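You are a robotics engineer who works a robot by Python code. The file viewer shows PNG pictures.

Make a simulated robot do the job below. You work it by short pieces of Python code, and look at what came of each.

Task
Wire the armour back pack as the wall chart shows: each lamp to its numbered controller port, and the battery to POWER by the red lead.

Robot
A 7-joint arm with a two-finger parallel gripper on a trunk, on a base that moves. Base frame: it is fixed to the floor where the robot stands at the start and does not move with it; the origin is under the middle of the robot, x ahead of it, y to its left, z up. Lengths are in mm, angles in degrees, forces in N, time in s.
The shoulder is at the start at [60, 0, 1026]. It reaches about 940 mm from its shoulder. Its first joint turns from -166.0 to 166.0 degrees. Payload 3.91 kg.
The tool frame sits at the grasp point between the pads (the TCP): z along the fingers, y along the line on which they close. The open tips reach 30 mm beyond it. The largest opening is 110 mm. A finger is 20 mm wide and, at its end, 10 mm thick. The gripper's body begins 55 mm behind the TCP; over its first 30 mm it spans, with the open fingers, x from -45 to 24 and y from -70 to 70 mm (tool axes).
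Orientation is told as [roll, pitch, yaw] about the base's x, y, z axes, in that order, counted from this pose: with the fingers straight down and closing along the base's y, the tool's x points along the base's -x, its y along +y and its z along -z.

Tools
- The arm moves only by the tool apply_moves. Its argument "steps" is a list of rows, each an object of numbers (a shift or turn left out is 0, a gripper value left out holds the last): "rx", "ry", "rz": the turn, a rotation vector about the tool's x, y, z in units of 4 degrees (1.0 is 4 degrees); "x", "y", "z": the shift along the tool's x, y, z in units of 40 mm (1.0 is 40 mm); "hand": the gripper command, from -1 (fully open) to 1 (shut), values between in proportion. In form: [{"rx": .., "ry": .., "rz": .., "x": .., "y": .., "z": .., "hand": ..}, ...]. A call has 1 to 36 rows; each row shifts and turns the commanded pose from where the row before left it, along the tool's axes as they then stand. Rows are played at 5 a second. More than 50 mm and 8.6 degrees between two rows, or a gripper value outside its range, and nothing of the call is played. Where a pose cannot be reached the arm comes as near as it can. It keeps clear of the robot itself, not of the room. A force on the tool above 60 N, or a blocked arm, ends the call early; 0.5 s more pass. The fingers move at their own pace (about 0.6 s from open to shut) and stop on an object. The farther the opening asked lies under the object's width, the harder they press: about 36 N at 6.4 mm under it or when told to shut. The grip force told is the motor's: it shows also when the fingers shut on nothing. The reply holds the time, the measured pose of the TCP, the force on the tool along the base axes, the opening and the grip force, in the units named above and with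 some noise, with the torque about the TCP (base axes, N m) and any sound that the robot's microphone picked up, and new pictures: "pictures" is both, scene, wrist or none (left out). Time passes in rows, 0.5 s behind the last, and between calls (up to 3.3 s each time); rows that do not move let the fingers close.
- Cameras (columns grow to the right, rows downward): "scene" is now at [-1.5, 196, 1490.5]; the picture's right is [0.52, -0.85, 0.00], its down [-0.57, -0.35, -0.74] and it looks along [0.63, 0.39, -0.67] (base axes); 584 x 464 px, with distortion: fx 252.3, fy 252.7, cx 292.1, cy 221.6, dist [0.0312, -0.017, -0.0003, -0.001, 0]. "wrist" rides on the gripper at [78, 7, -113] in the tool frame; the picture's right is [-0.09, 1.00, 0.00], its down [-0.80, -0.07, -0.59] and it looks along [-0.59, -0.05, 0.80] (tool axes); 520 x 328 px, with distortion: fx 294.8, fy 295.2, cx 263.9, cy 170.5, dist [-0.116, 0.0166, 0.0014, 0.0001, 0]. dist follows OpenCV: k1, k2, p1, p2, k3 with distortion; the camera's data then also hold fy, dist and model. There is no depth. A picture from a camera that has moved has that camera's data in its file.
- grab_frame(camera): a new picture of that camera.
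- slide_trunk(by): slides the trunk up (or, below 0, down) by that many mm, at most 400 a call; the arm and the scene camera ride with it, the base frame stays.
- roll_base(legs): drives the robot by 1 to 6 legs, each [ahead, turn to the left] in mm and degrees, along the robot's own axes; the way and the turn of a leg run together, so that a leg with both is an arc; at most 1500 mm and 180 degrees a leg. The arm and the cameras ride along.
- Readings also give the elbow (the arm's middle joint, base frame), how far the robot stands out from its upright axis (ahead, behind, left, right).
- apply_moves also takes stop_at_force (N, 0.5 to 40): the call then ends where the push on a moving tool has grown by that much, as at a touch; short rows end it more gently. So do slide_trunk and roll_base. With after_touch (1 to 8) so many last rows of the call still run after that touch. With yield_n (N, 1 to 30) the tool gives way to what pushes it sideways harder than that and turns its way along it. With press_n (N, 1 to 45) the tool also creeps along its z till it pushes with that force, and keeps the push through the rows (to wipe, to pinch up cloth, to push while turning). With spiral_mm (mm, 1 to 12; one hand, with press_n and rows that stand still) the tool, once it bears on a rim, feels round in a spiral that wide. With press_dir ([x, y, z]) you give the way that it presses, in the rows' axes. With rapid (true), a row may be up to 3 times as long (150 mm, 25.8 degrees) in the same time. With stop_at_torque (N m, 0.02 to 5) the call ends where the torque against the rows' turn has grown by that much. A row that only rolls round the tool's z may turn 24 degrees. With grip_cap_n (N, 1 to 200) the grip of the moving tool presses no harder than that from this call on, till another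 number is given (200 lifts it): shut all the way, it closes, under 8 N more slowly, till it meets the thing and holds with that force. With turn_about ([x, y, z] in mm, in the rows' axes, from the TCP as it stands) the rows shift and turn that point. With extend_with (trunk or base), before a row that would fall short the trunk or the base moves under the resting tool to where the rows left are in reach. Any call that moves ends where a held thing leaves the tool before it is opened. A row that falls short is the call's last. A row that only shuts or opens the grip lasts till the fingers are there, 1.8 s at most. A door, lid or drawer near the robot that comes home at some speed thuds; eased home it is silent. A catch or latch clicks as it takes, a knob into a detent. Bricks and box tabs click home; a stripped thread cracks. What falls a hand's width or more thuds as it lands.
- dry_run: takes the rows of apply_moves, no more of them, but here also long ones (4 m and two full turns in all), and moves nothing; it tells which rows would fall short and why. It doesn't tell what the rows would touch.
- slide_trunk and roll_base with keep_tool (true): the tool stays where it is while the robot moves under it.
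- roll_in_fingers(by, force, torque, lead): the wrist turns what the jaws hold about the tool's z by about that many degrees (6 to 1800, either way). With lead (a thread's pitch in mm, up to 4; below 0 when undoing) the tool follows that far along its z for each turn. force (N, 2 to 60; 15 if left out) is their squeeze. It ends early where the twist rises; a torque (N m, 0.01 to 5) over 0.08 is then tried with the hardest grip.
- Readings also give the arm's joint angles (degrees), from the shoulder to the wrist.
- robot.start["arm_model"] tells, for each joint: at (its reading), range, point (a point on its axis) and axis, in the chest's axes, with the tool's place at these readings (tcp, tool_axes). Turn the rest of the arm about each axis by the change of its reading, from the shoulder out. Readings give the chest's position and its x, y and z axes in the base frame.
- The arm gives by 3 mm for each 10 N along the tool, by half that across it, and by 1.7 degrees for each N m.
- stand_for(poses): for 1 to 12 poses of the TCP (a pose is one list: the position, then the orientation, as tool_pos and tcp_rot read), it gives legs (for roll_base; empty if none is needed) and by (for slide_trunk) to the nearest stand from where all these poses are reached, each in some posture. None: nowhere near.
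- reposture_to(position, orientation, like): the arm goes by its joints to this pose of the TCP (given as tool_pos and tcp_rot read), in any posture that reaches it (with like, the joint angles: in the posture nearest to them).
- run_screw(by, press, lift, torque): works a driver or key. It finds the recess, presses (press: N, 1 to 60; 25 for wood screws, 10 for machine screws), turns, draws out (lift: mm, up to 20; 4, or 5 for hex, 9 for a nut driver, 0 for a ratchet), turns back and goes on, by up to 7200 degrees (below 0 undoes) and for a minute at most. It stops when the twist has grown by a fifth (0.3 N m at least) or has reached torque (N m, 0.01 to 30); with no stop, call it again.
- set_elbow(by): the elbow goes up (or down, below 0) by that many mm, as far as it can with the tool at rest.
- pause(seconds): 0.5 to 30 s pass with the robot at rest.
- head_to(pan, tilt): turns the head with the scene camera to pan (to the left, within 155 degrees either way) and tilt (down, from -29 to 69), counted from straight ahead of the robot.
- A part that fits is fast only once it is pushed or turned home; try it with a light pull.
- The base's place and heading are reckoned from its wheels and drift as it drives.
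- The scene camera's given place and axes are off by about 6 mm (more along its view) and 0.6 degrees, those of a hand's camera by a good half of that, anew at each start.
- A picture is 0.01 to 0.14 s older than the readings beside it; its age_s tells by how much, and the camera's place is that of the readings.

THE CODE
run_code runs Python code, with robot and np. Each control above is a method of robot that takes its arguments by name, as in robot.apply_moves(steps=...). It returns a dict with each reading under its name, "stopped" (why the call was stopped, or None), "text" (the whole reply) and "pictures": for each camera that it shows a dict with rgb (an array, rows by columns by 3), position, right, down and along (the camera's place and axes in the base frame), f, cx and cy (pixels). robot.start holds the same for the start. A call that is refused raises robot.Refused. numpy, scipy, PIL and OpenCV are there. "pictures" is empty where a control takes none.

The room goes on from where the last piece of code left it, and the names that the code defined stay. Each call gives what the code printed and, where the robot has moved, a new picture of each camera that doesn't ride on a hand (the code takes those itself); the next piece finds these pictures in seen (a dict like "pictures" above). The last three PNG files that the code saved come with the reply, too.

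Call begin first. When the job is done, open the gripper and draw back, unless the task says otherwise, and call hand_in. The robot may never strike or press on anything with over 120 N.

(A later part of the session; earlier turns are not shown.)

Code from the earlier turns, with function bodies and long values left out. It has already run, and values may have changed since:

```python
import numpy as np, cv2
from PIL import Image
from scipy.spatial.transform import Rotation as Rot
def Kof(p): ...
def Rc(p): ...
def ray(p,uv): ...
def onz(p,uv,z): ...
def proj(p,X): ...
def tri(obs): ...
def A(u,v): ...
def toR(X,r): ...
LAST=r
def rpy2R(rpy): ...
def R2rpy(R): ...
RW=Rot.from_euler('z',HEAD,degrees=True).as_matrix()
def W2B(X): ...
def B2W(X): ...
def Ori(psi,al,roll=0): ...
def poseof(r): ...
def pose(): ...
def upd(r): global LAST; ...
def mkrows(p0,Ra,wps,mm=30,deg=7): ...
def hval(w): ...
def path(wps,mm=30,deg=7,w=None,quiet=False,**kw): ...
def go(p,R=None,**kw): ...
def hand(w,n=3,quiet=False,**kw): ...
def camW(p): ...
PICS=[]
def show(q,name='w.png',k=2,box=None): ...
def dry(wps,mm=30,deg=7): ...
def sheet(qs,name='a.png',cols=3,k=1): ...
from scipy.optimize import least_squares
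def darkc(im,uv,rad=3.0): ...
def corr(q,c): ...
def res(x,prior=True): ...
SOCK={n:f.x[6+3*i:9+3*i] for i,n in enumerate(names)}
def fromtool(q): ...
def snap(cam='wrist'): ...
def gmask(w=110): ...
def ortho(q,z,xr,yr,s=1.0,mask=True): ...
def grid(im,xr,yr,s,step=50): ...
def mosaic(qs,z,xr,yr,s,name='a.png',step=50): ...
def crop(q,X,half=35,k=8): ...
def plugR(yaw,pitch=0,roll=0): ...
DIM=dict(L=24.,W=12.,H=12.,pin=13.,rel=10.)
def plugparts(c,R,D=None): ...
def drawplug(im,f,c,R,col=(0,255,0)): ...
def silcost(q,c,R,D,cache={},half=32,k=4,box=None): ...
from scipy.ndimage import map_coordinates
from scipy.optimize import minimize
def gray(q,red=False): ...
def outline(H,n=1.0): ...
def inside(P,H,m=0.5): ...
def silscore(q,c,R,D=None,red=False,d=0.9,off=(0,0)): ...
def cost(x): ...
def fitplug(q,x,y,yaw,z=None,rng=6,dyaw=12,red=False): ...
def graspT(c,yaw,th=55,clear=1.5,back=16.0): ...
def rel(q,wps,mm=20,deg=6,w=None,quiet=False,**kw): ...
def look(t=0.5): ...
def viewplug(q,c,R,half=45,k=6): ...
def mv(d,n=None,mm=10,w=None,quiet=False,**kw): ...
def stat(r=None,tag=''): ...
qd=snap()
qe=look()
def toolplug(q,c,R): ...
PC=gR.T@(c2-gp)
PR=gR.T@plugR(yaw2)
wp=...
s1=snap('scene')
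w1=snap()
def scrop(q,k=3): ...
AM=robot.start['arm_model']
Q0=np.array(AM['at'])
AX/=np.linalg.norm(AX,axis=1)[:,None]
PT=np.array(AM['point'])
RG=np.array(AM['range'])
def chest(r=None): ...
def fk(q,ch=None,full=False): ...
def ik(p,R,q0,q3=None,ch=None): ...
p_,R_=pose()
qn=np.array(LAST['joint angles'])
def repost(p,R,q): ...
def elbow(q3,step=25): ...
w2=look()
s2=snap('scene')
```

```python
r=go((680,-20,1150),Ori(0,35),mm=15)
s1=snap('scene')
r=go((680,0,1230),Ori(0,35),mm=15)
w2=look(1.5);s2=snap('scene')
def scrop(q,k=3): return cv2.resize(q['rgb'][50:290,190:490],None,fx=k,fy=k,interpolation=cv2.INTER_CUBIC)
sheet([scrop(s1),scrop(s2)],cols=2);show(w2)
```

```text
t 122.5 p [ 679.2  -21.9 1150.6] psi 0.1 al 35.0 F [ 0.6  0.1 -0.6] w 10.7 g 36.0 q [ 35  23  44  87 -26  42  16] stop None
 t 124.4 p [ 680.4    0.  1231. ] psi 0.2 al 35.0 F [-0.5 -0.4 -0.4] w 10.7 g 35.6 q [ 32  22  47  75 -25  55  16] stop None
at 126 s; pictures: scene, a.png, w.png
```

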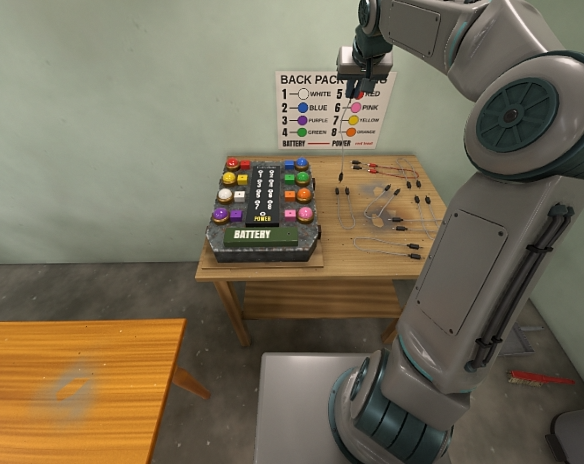

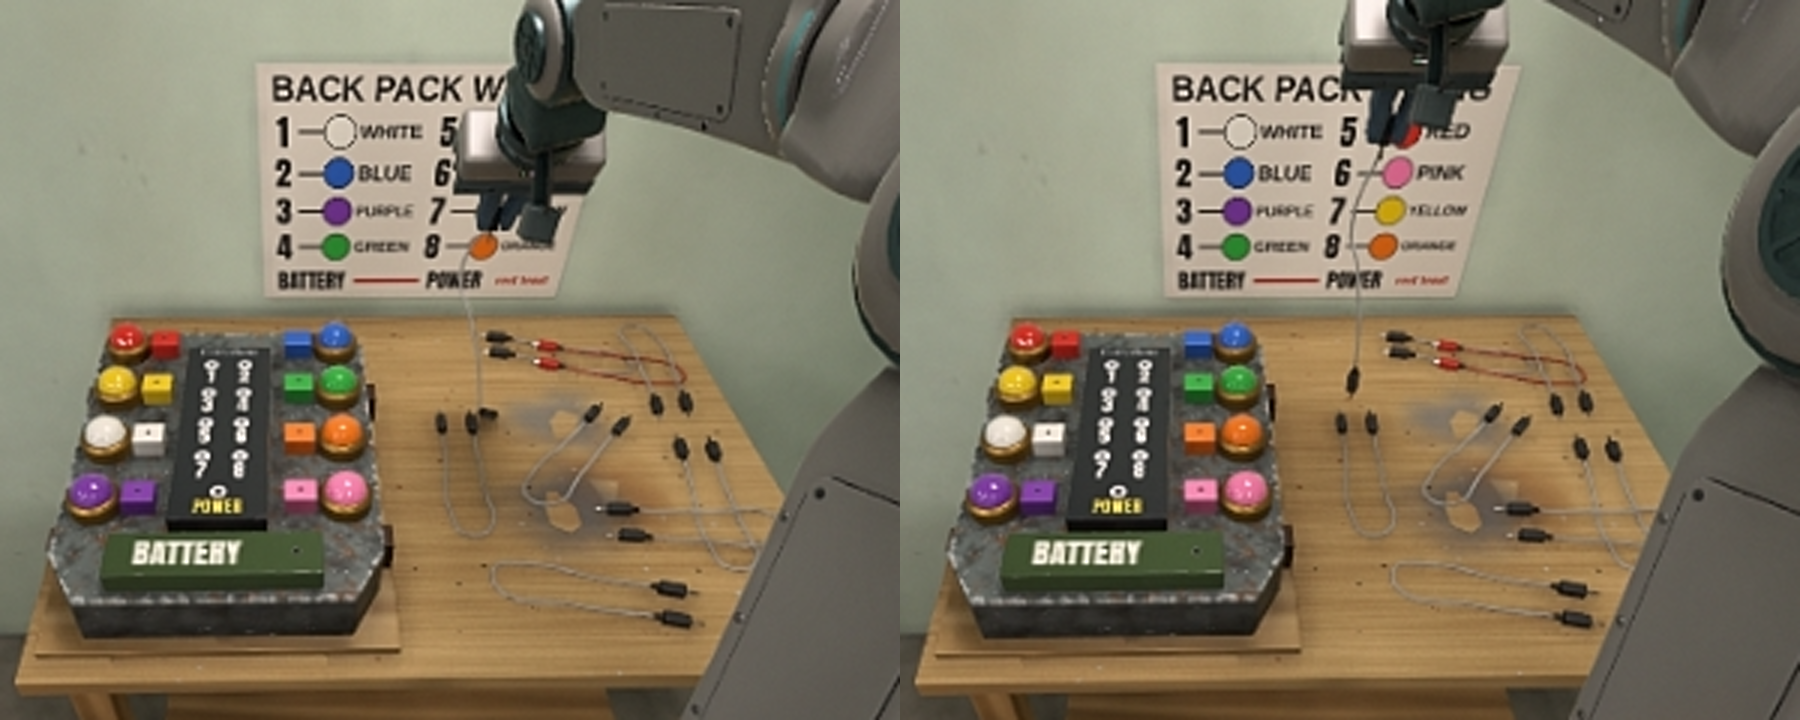

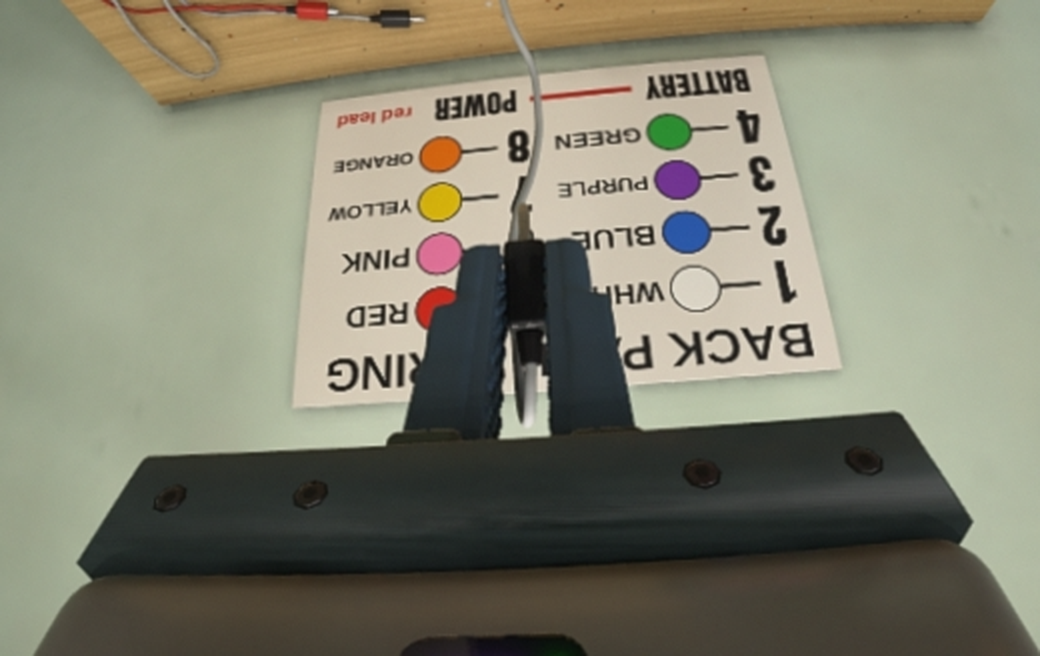

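```python
def ony(q,uv,y):
    d=ray(q,uv);o=q['position'];return o+d*(y-o[1])/d[1]
def onx(q,uv,x):
    d=ray(q,uv);o=q['position'];return o+d*(x-o[0])/d[0]
for x in (720,740,760): print(onx(s2,(340.7,177),x))
# scene camera check against known points
for n in ('pink','blue','purple','bat'): print(n,proj(s2,SOCK[n])[0])
print(proj(s2,(733,-14,843)),proj(s2,(733,-52,843)))
print(dry([((790,20,1190),Ori(0,35)),((780,20,1150),Ori(0,35))]))
```

```text
[720.   -24.25 921.67]
[740.   -29.1  905.98]
[760.   -33.95 890.3 ]
pink [288.09 213.84]
blue [287.04 163.34]
purple [233.98 214.92]
bat [286.68 234.14]
[[334.56 191.46]] [[344.56 191.43]]
every row is in reach
at 127 s; pictures: scene
```

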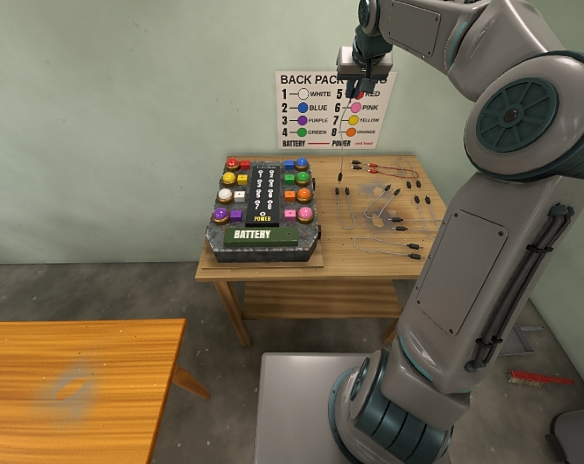

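```python
def calscene(q,box=None):
    # rotation-only fix of the scene camera, from known points
    pass
O35=Ori(0,35)
r=go((805,30,1200),O35,mm=15);upd(robot.pause(seconds=1))
r=path([((795,30,1175),O35),((750,30,1130),O35),((715,35,1060),O35),((705,45,1020),O35)],mm=12)
s1=snap('scene')
tipT=PC+PR[:,0]*(DIM['L']/2+DIM['pin']);print(tipT,O35@tipT,O35@PR[:,0])
r=go(SOCK['blue']+[0,0,25]-O35@tipT,O35,mm=12)
w2=look(1);s2=snap('scene')
sheet([scrop(s1),scrop(s2)],cols=2);show(w2)
```

```text
t 129.0 p [ 804.3   28.7 1199.6] psi -0.1 al 35.3 F [-0.8  0.1 -0.2] w 10.7 g 36.0 q [ 10  46  38  39 -36  67  14] stop None
 t 134.6 p [ 705.5   49.1 1021.9] psi -0.2 al 34.7 F [-0.6 -0.2  0.4] w 10.7 g 36.2 q [ 18  32  32  94 -43  29  38] stop None
[ 9.48  0.5  51.81] [ 21.95   0.5  -47.88] [ 0.  0. -1.]
 t 137.2 p [ 757.4  166.1 1007.5] psi 0.3 al 35.1 F [ 0.4 -0.4  1.5] w 10.7 g 36.2 q [  1  43  29  76 -48  38  46] stop None
at 138 s; pictures: scene, a.png, w.png
```

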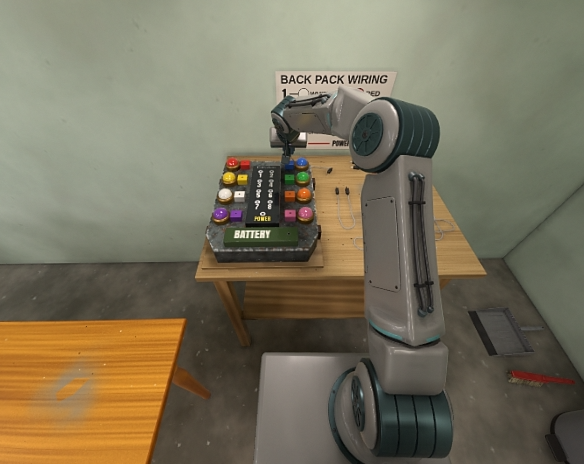

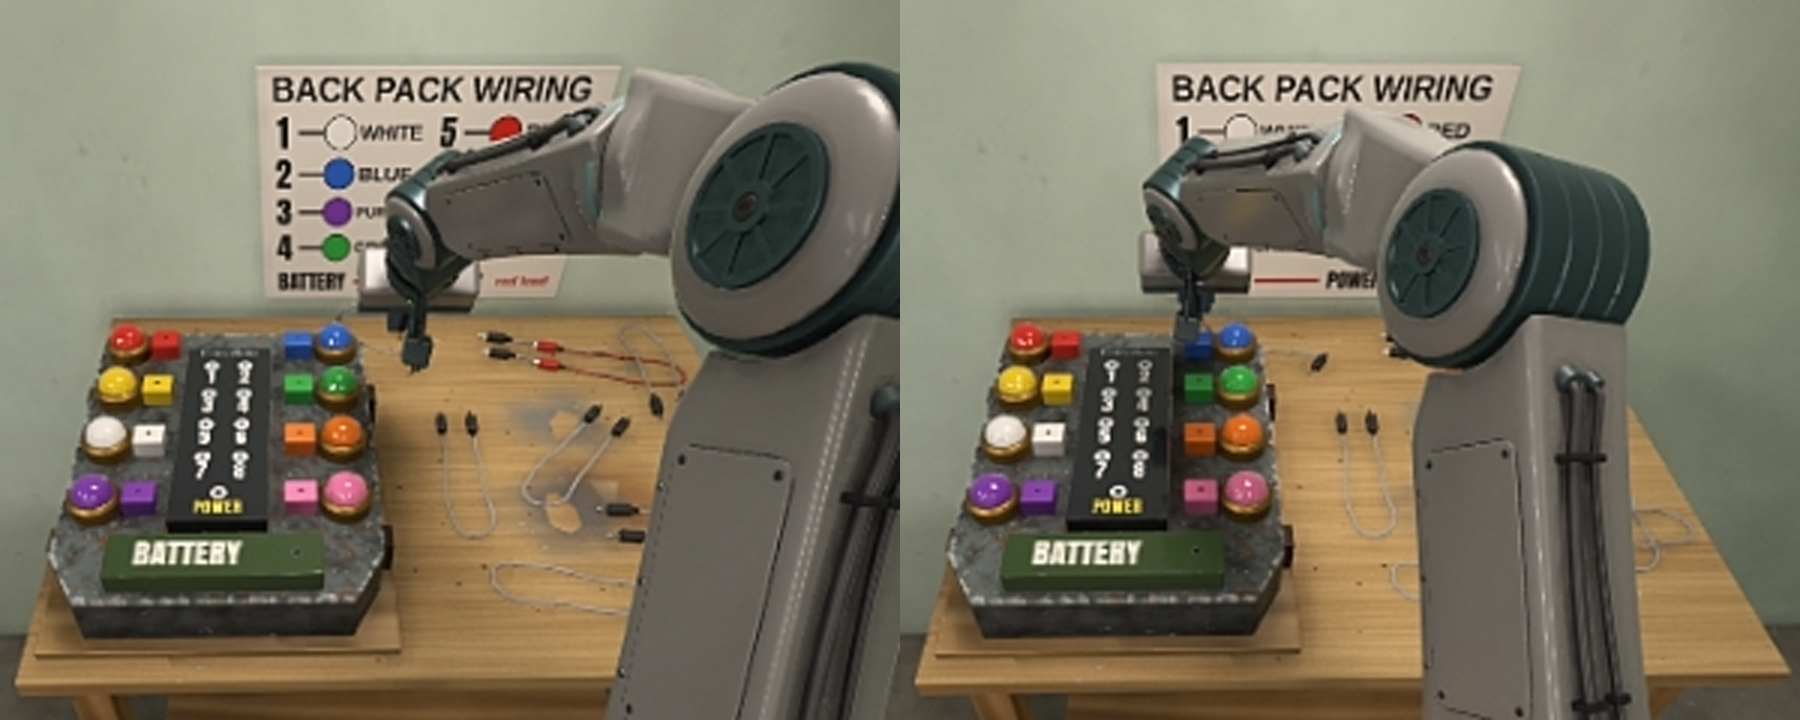

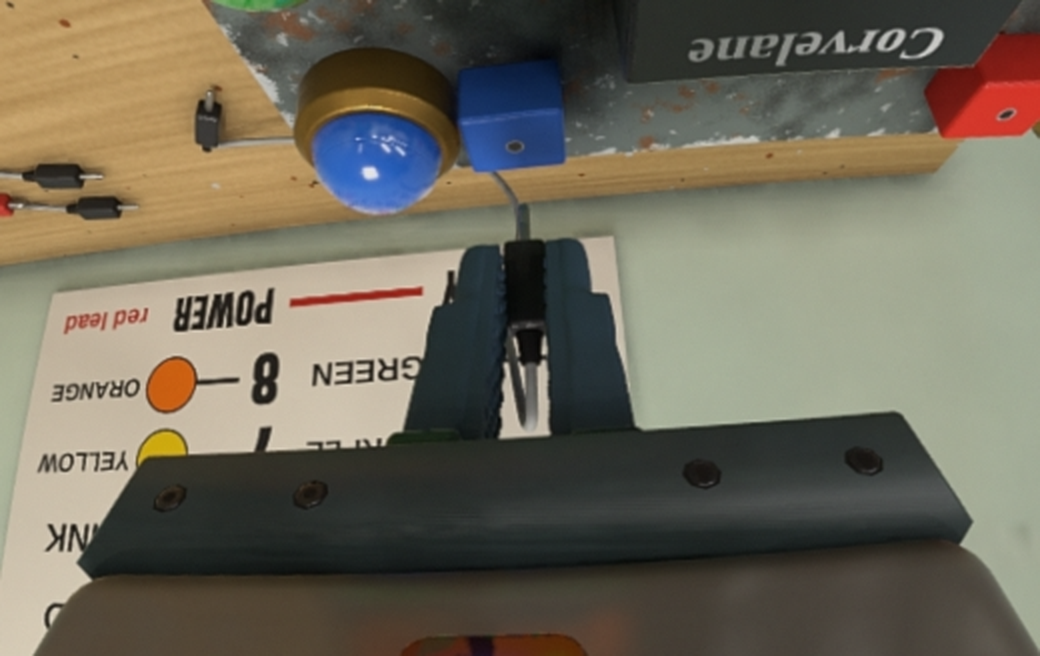

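```python
print(onz(w2,(104,62),843.3),onz(w2,(104.5,45),843.3))
wp=[((720,120,1040),O35),((600,30,1020),O35),((520,15,990),O35)]
r=path(wp,mm=20)
s1=snap('scene');w1=snap()
r=go((450,15,980),O35,mm=10)
w2=look(.5);s2=snap('scene')
sheet([scrop(s1),scrop(s2)],cols=2);sheet([w1,w2],'w.png',cols=2,k=1.5)
```

```text
[860.65  -0.43 843.3 ] [836.96  14.08 843.3 ]
 t 142.1 p [523.4  18.  992.9] psi -0.0 al 35.1 F [-0.1 -0.5  0.8] w 10.7 g 36.5 q [ 23   8  28 132 -45   8  46] stop None
 t 144.2 p [449.2  11.7 978.3] psi -0.0 al 35.1 F [-0.1 -0.7  0. ] w 10.7 g 35.9 q [ 22  -1  24 144 -50   2  53] stop None
at 145 s; pictures: scene, a.png, w.png
```

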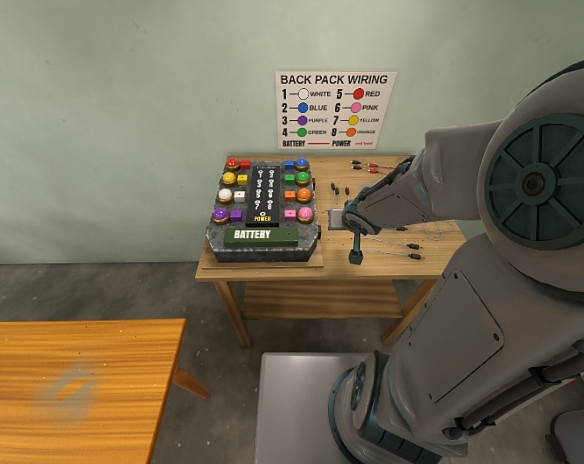

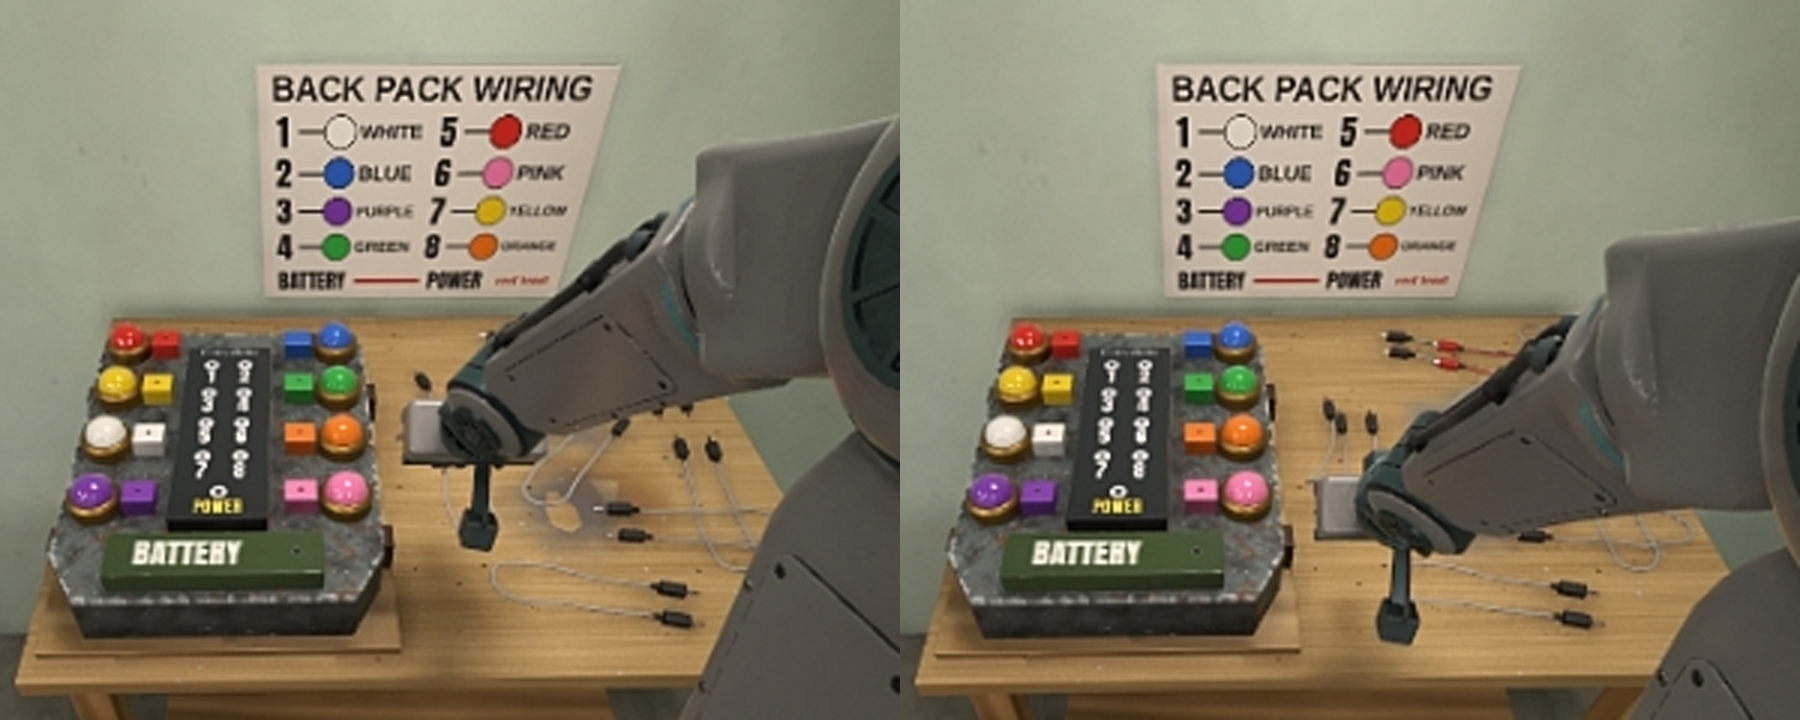

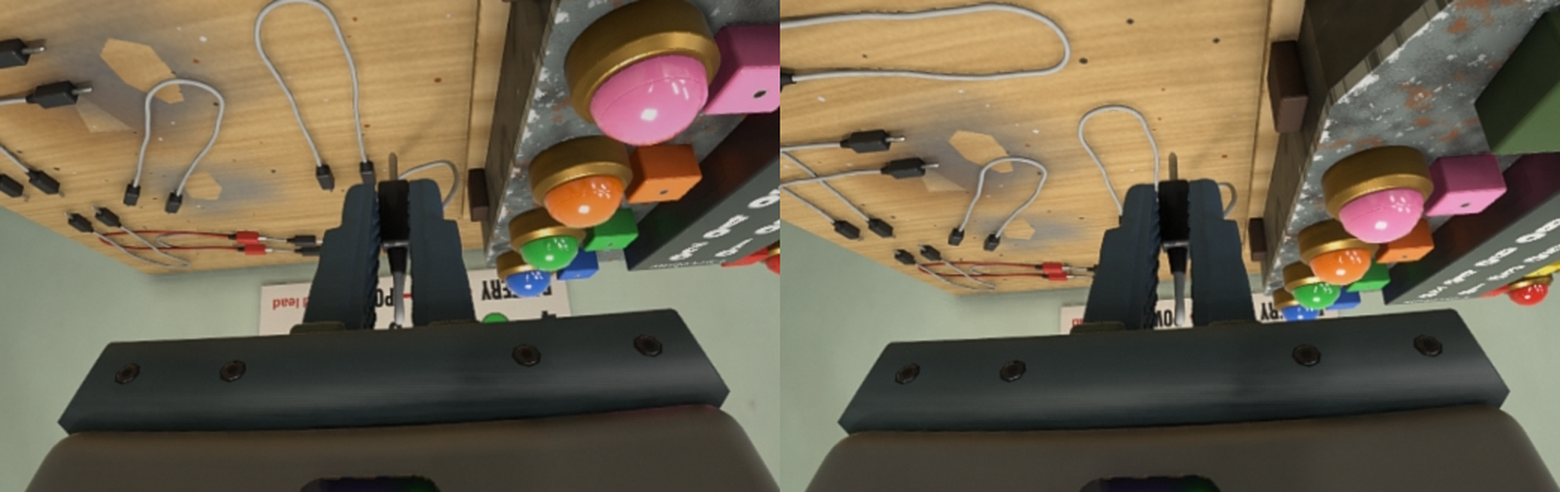

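```python
tgt=SOCK['blue']+[0,0,12]-O35@tipT
r=path([((560,50,1030),O35),((700,140,1040),O35),(tgt+[0,0,30],O35),(tgt,O35)],mm=15)
w2=look(.5);s2=snap('scene')
Image.fromarray(scrop(s2,3)).save('a.png')
def inhand(q,PC,PR,extra=[],half=50,k=8):
    c,R=toolplug(q,PC,PR);im,f_=crop(q,c+R[:,0]*20,half,k);drawplug(im,f_,c,R)
    for X in extra: cv2.drawMarker(im,tuple(int(round(a)) for a in f_(X)[0]),(255,0,0),0,14,1)
    return im
Image.fromarray(inhand(w2,PC,PR,[SOCK['blue']])).save('w.png')
```

```text
t 151.1 p [758.2 166.1 997.4] psi -0.0 al 35.1 F [-0.4  0.8 -1.4] w 10.7 g 36.3 q [ -4  42  20  77 -41  34  44] stop None
at 152 s; pictures: scene, a.png, w.png
```

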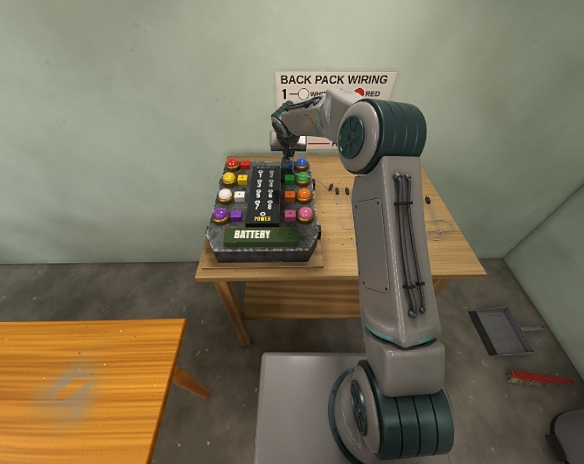

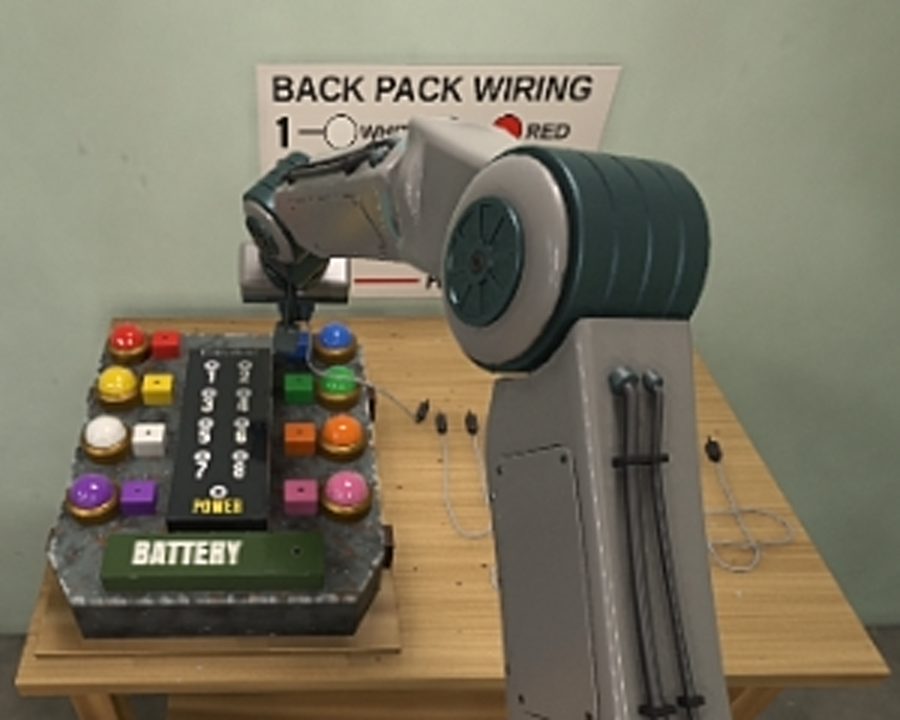

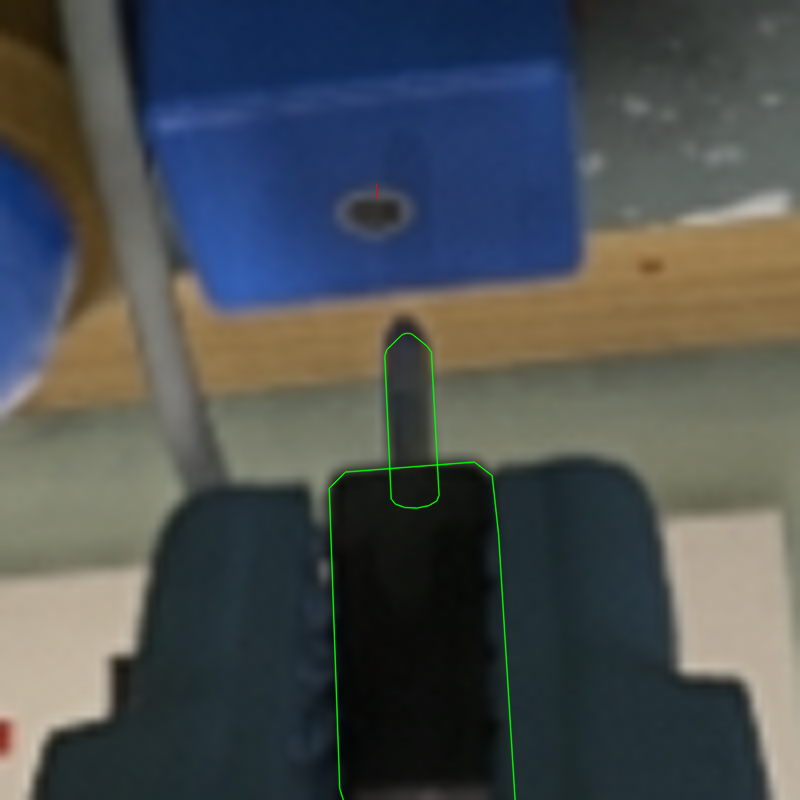

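```python
ims=[]
for q in (qd,qe,PICS[-2] if PICS[-2]['cam']=='wrist' else w2,w1):
    a=cv2.resize(q['rgb'][95:225,240:290],None,fx=8,fy=8,interpolation=cv2.INTER_CUBIC)
    a=(255*(a/255.)**0.6).astype(np.uint8)
    for v in range(100,225,10): cv2.line(a,(0,int((v-95+.5)*8)),(25,int((v-95+.5)*8)),(255,0,0),1);cv2.putText(a,str(v),(28,int((v-95+.5)*8)+4),0,.4,(255,0,0))
    ims.append(a)
sheet(ims,cols=4)
```

```text
at 152 s; pictures: a.png
```

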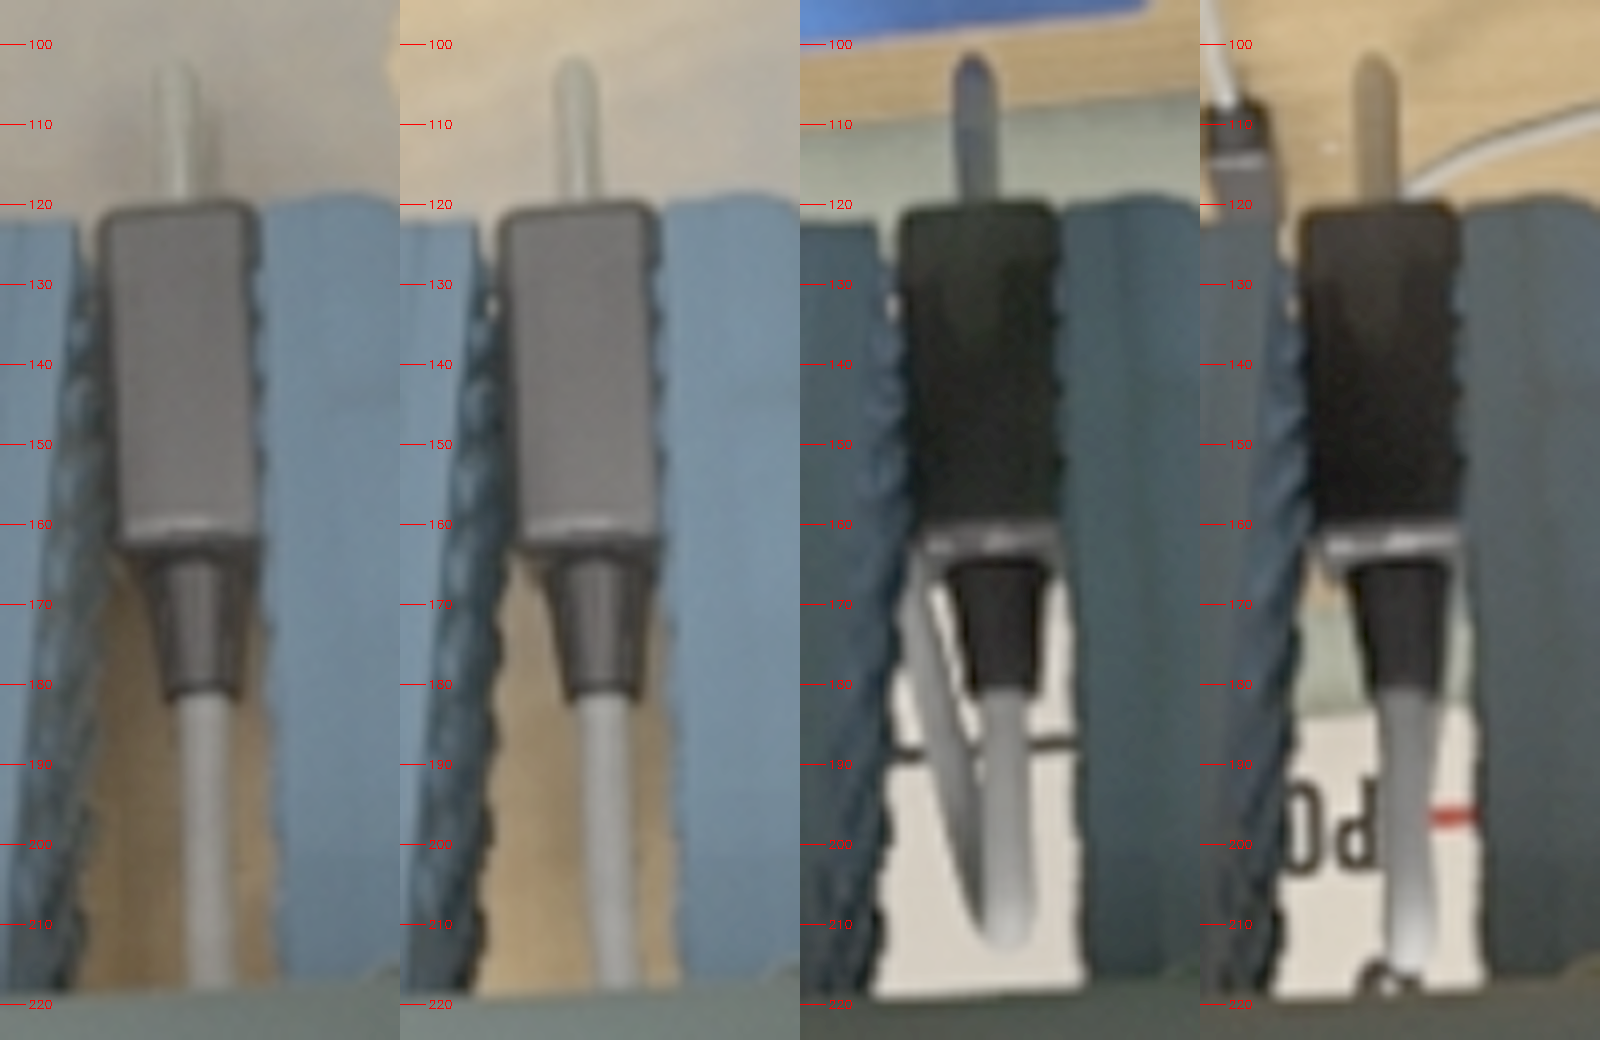

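```python
DIM['pin']=14.8
PC=PC+np.array([0,-0.2,0])
def tipof(PC,PR): return PC+PR[:,0]*(DIM['L']/2+DIM['pin'])
def findhole(q,X,rng=5.0):
    # search on the socket plane for a dark disc inside a lighter ring
    g=q['rgb'].astype('f').mean(2);t=np.linspace(0,2*np.pi,16,endpoint=False);cs=np.stack([np.cos(t),np.sin(t),0*t],1)
    inn=np.vstack([cs*0.5,cs*1.2]);out=cs*2.9
    def sc(d):
        c=np.array(X)+[d[0],d[1],0]
        a=map_coordinates(g,proj(q,c+inn).T[::-1],order=1,mode='nearest');b=map_coordinates(g,proj(q,c+out).T[::-1],order=1,mode='nearest')
        return b.mean()-a.mean()-0.3*b.std()
    G=[(sc((a,b)),a,b) for a in np.arange(-rng,rng+.1,.7) for b in np.arange(-rng,rng+.1,.7)];G.sort(reverse=True)
    f=minimize(lambda d:-sc(d),G[0][1:],method='Nelder-Mead',options=dict(initial_simplex=np.array(G[0][1:])+np.array([[0,0],[.4,0],[0,.4]]),xatol=.03,fatol=.02))
    return np.array(X)+[f.x[0],f.x[1],0],-f.fun
for n in('blue','green'): SOCK[n][2]=936.5
SOCK['red'][2]=936.5
H_,sc=findhole(w2,SOCK['blue']);tip=w2['T'][0]+w2['T'][1]@tipof(PC,PR);print(H_,sc,tip)
d=H_-tip;d[2]=-(tip[2]-H_[2]-4);d[0]=0.5*(d[0]+SOCK['blue'][0]-tip[0])
r=mv(d,mm=4);w3=look()
H_,sc=findhole(w3,SOCK['blue']);tip=w3['T'][0]+w3['T'][1]@tipof(PC,PR);print(H_,sc,tip)
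Image.fromarray(inhand(w3,PC,PR,[H_],half=35,k=10)).save('w.png')
```

```text
[783.88 165.63 936.5 ] 28.15876579284668 [781.04 167.65 948.33]
 t 152.7 p [761.5 164.5 989.4] psi -0.0 al 35.1 F [-0.2  0.3 -0.5] w 10.7 g 36.2 q [ -4  43  20  76 -41  34  44] stop None
[783.86 166.92 936.5 ] 23.403932571411133 [784.69 167.34 939.66]
at 153 s; pictures: scene, w.png
```

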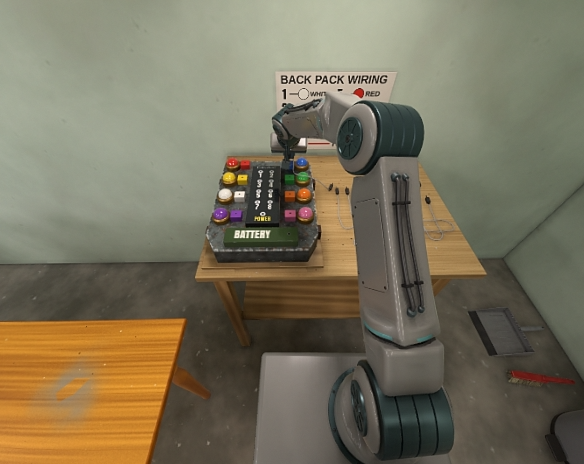

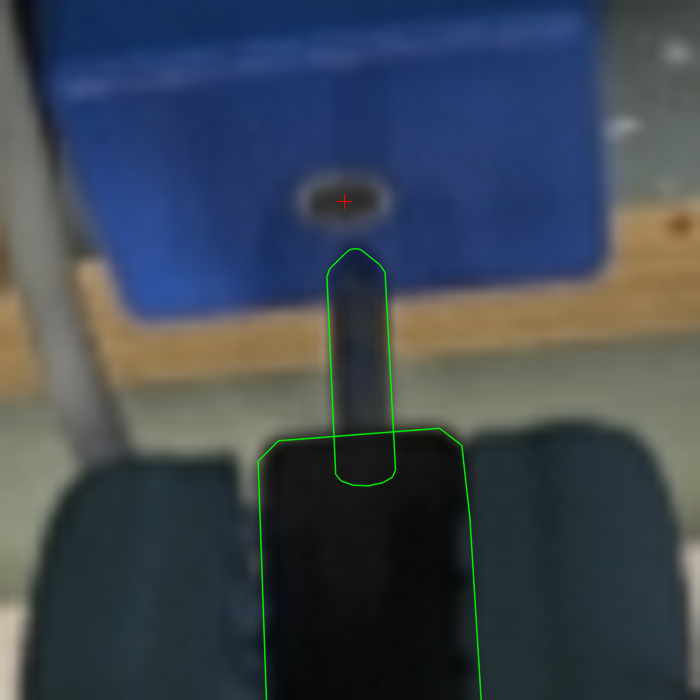

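```python
r=mv([-0.6,-0.4,0],quiet=True)
r=mv([0,0,-10],n=8,stop_at_force=3);w3=look();stat()
tip=w3['T'][0]+w3['T'][1]@tipof(PC,PR);print(tip)
Image.fromarray(inhand(w3,PC,PR,[],half=35,k=10)).save('w.png')
```

```text
t 155.6 p [762.2 164.6 981.9] psi 0.0 al 35.2 F [ 2.2 -0.4 -0.6] w 10.7 g 35.6 q [ -4  43  19  77 -41  33  44] stop stopped in row 8: the force on the tool changed by as much as was asked; the commanded pose now lies on the row's line, as far along as the tool got
 t 156.2 p [762.1 164.6 982.1] psi 0.0 al 35.2 F [ 1.5  0.1 -0.7] w 10.7 g 36.5 q [ -4  43  19  77 -41  33  44] stop None
    ['mean force: [2.36, 0.46, -0.45]']
[785.76 165.56 933.36]
at 156 s; pictures: scene, w.png
```

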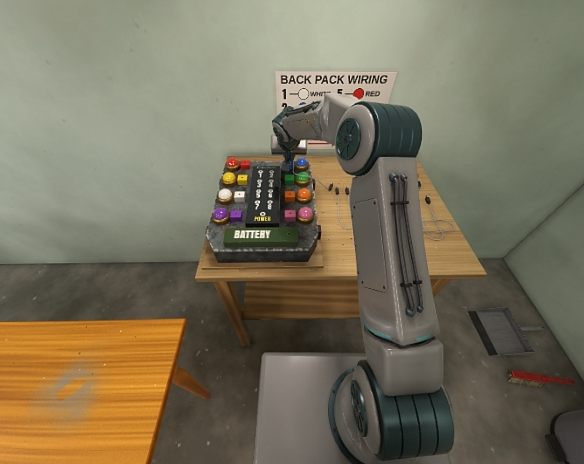

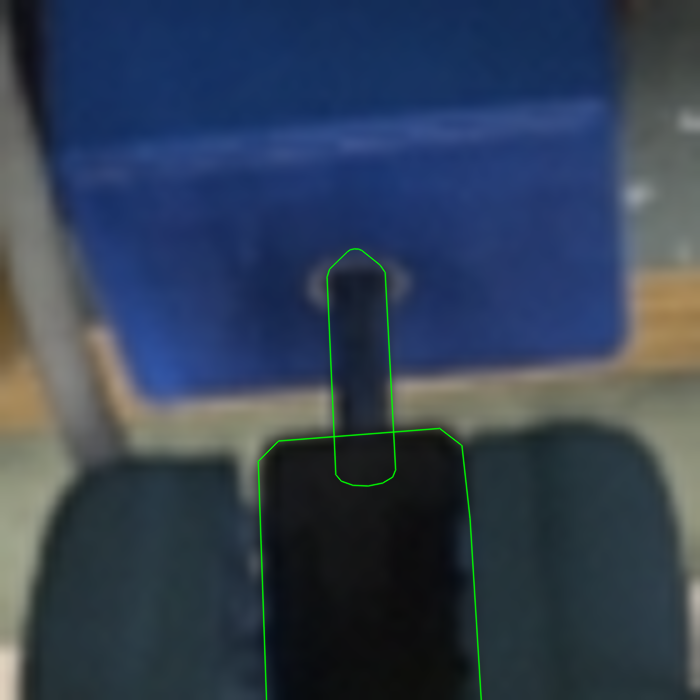

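```python
def meanF(t=0.5):
    r=upd(robot.pause(seconds=t));return RW.T@np.array(r['mean force'])
def extra(r): return [l for l in r['text'].split('\n') if l.split(':')[0] not in ('time','tool_pos','tcp_rot','force','mean force','torque','gripper_width','grip_force','joint angles','elbow','trunk travel left (down, up)','robot x, y, heading','stands out','chest position','chest axes','head pan, tilt') and not l.startswith('joints allow')]
r=mv([0.6,0.1,0],quiet=True);F=meanF();print(F)
dz=0
for i in range(9):
    lat=np.clip(F[:2]*0.2,-.6,.6)
    r=mv([lat[0],lat[1],-1.8],n=1,quiet=True);ex=extra(r);F=meanF();dz+=1.8
    print(round(dz,1),F,pose()[0],LAST['torque'],ex,extra(LAST))
    if F[2]>14: break
w3=snap()
Image.fromarray(inhand(w3,PC,PR,[],half=45,k=8)).save('w.png')
```

```text
[ 2.36 -0.36 -0.69]
1.8 [ 1.71 -1.2   1.43] [762.59 164.75 981.3 ] [-0.04, -0.14, -0.03] [] []
3.6 [ 2.34 -1.    2.81] [761.56 163.5  980.1 ] [0.0, -0.19, 0.0] [] []
5.4 [ 0.86 -0.75  4.25] [761.64 164.42 980.2 ] [0.01, -0.15, -0.03] [] []
7.2 [0.63 0.13 4.05] [763.27 163.59 977.3 ] [0.05, -0.1, 0.01] [] []
9.0 [ 0.81 -0.03  4.79] [763.27 163.59 976.9 ] [0.03, -0.11, 0.01] [] []
10.8 [0.32 0.25 6.32] [761.4  163.34 975.6 ] [0.08, -0.1, 0.03] [] []
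12.6 [0.12 0.21 7.69] [761.2  164.35 974.6 ] [0.07, -0.18, 0.0] [] []
14.4 [ 0.13 -0.78 10.26] [761.6  162.96 974.5 ] [0.0, -0.18, -0.01] [] []
16.2 [-1.76 -0.24 11.82] [761.57 162.87 974.  ] [0.03, -0.18, -0.06] [] []
at 166 s; pictures: scene, w.png
```

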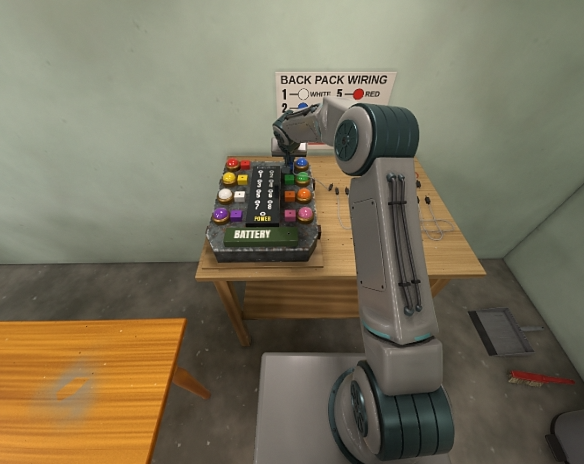

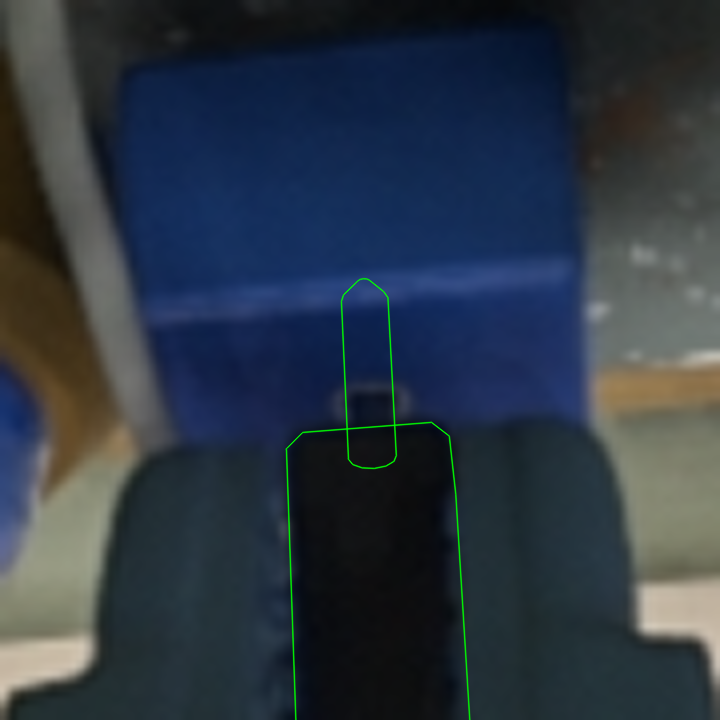

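```python
for i in range(8):
    lat=np.clip(F[:2]*0.2,-.6,.6)
    r=mv([lat[0],lat[1],-1.5],n=1,quiet=True);ex=extra(r);F=meanF();dz+=1.5
    print(round(dz,1),F,pose()[0],LAST['torque'],ex,extra(LAST))
    if F[2]>22 or ex or extra(LAST): break
w3=snap()
Image.fromarray(inhand(w3,PC,PR,[],half=55,k=7)).save('w.png')
```

```text
17.7 [-2.08  0.02  9.19] [762.25 164.02 971.9 ] [0.05, -0.08, 0.01] ['heard: snap'] []
at 167 s; pictures: scene, w.png
```

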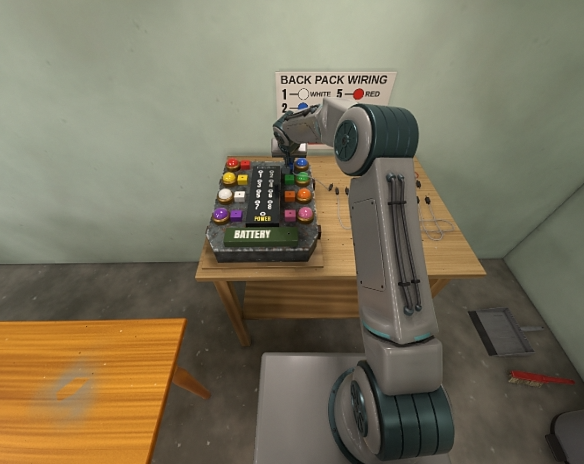

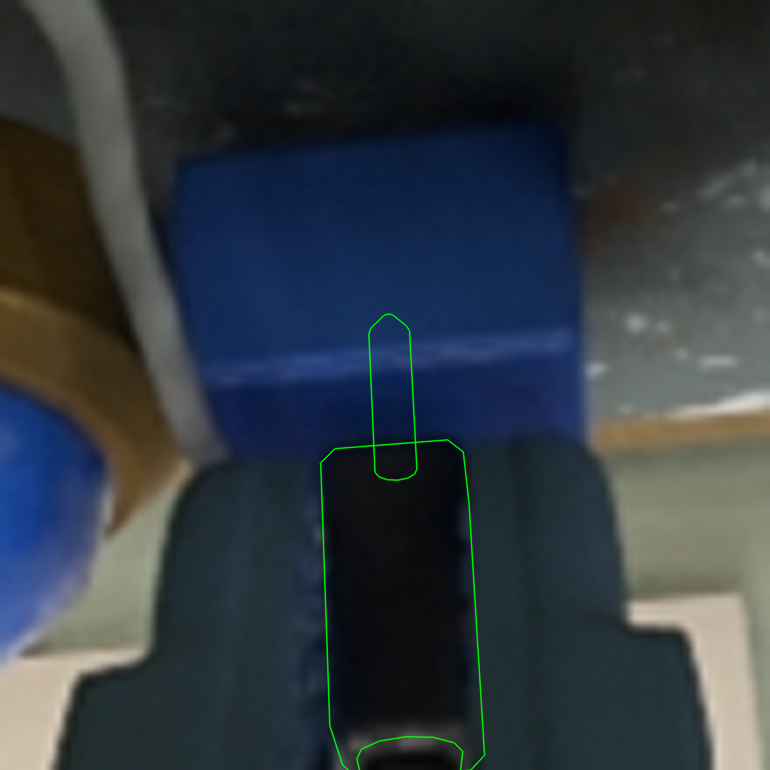

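```python
for i in range(4):
    lat=np.clip(F[:2]*0.2,-.6,.6)
    r=mv([lat[0],lat[1],-1.5],n=1,quiet=True);ex=extra(r);F=meanF();dz+=1.5
    print(round(dz,1),F,pose()[0],ex,extra(LAST))
    if F[2]>16: break
w3=snap()
for i in range(14):
    lat=np.clip(F[:2]*0.2,-.6,.6);up=float(np.clip((F[2]+3)*0.35,0.5,3))
    r=mv([lat[0],lat[1],up],n=1,quiet=True);ex=extra(r);F=meanF();dz-=up
    print(round(dz,1),F,pose()[0],ex,extra(LAST))
    if F[2]<-2: break
w4=snap()
sheet([inhand(w3,PC,PR,[],half=55,k=7),inhand(w4,PC,PR,[],half=55,k=7)],'w.png',cols=2)
```

```text
19.2 [-0.08  0.39 11.05] [761.09 163.34 970.  ] [] []
20.7 [-0.2  -0.03 13.59] [760.87 163.3  969.9 ] [] []
22.2 [-0.15 -0.51 15.28] [760.87 163.3  969.8 ] [] []
23.7 [-0.41 -0.35 16.92] [760.77 163.33 969.8 ] [] []
20.7 [ 0.26  0.13 12.02] [760.9 163.4 969.9] [] []
17.7 [0.5  1.51 7.17] [761.09 163.34 970.  ] [] []
14.7 [0.7  1.17 2.73] [761.34 163.47 970.1 ] [] []
12.7 [2.72 1.77 0.33] [761.43 163.44 970.2 ] [] []
11.5 [-0.69  0.23 -2.  ] [761.66 163.47 970.3 ] [] []
11.0 [-0.77 -0.06 -2.53] [761.66 163.47 970.3 ] [] []
at 176 s; pictures: scene, w.png
```

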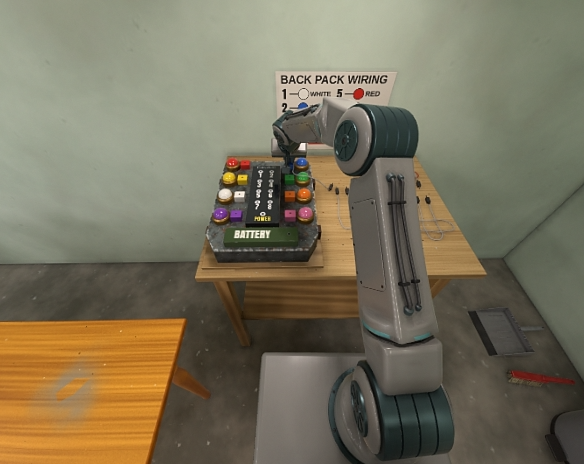

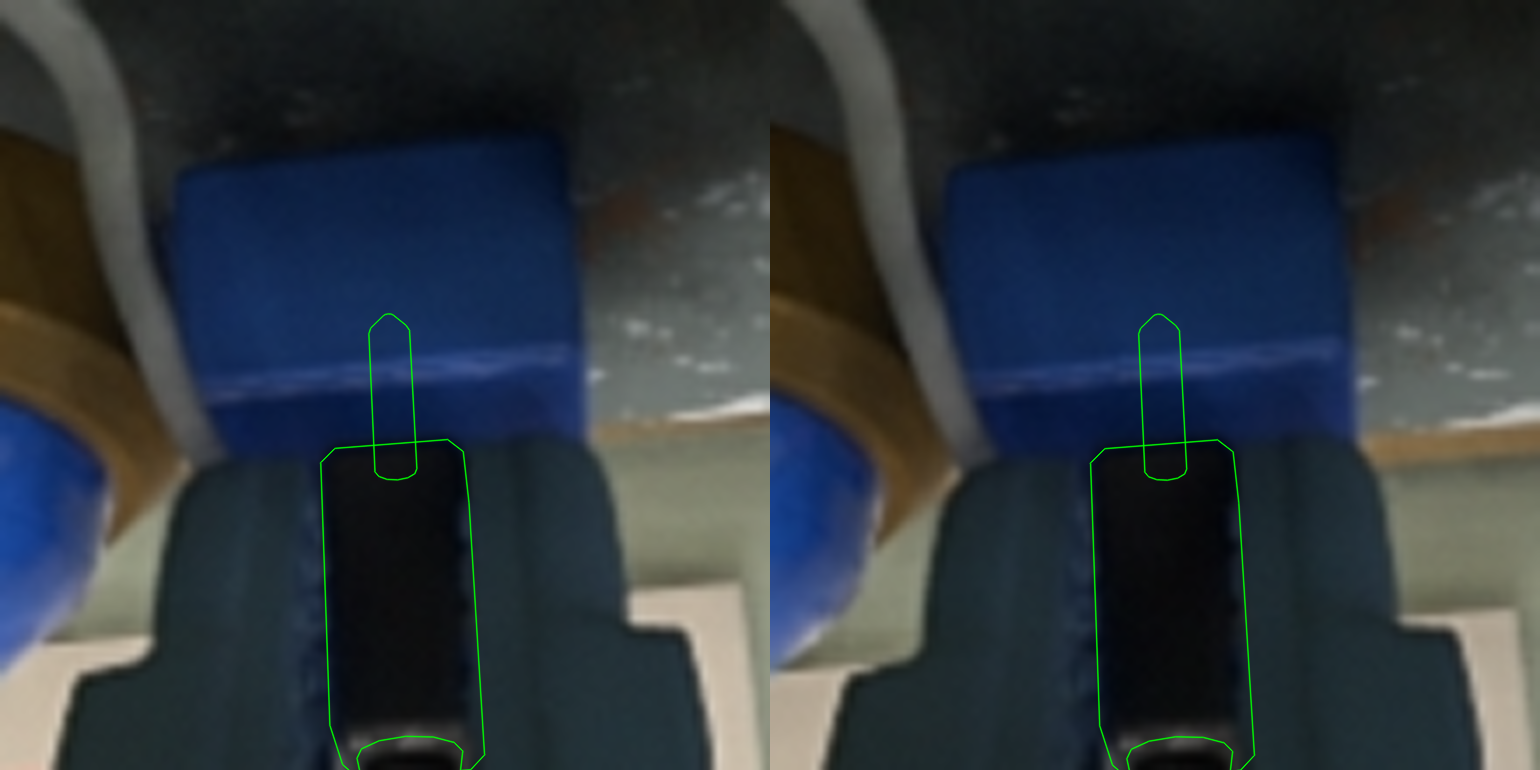

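```python
r=mv([0,0,-1.7],quiet=True)
r=hand(18)
r=mv(-pose()[1][:,2]*50,mm=8,stop_at_force=5)
w3=snap()
r=go((680,130,1090),Ori(0,20),w=28)
w4=look()
r=go((740,20,1040),Ori(90,0))
r=go((700,0,1000),Ori(165,-40))
w5=look()
sheet([w3,w4,w5],'w.png',cols=2,k=1.5)
```

```text
t 177.6 p [763.2 164.3 969.8] psi -0.2 al 34.8 F [ 0.2  0.2 -0.2] w 17.8 g 0.1 q [ -5  44  18  77 -41  32  45] stop None
    ['mean force: [-0.31, -0.06, -0.11]']
 t 180.1 p [ 734.   164.3 1010.4] psi -0.2 al 34.8 F [-0.1 -0.3  0.2] w 17.8 g 0.0 q [ -4  37  19  82 -40  34  44] stop None
 t 181.4 p [ 680.4  129.3 1090.5] psi 0.3 al 20.2 F [ 0.5  0.5 -0.4] w 27.6 g 0.0 q [  5  31  29  77 -24  57  27] stop None
 t 185.1 p [ 740.6   21.1 1038.4] psi 89.8 al -0.1 F [ 0.4  0.1 -0.1] w 27.6 g 0.1 q [ 11  58  42  38 -35  92 -76] stop None
 t 188.0 p [ 699.2   -1.4 1000.7] psi 165.0 al -40.3 F [-0.1  0.7  0.2] w 27.6 g 0.1 q [  28   35   43  100  -77   35 -102] stop None
at 188 s; pictures: scene, w.png
```

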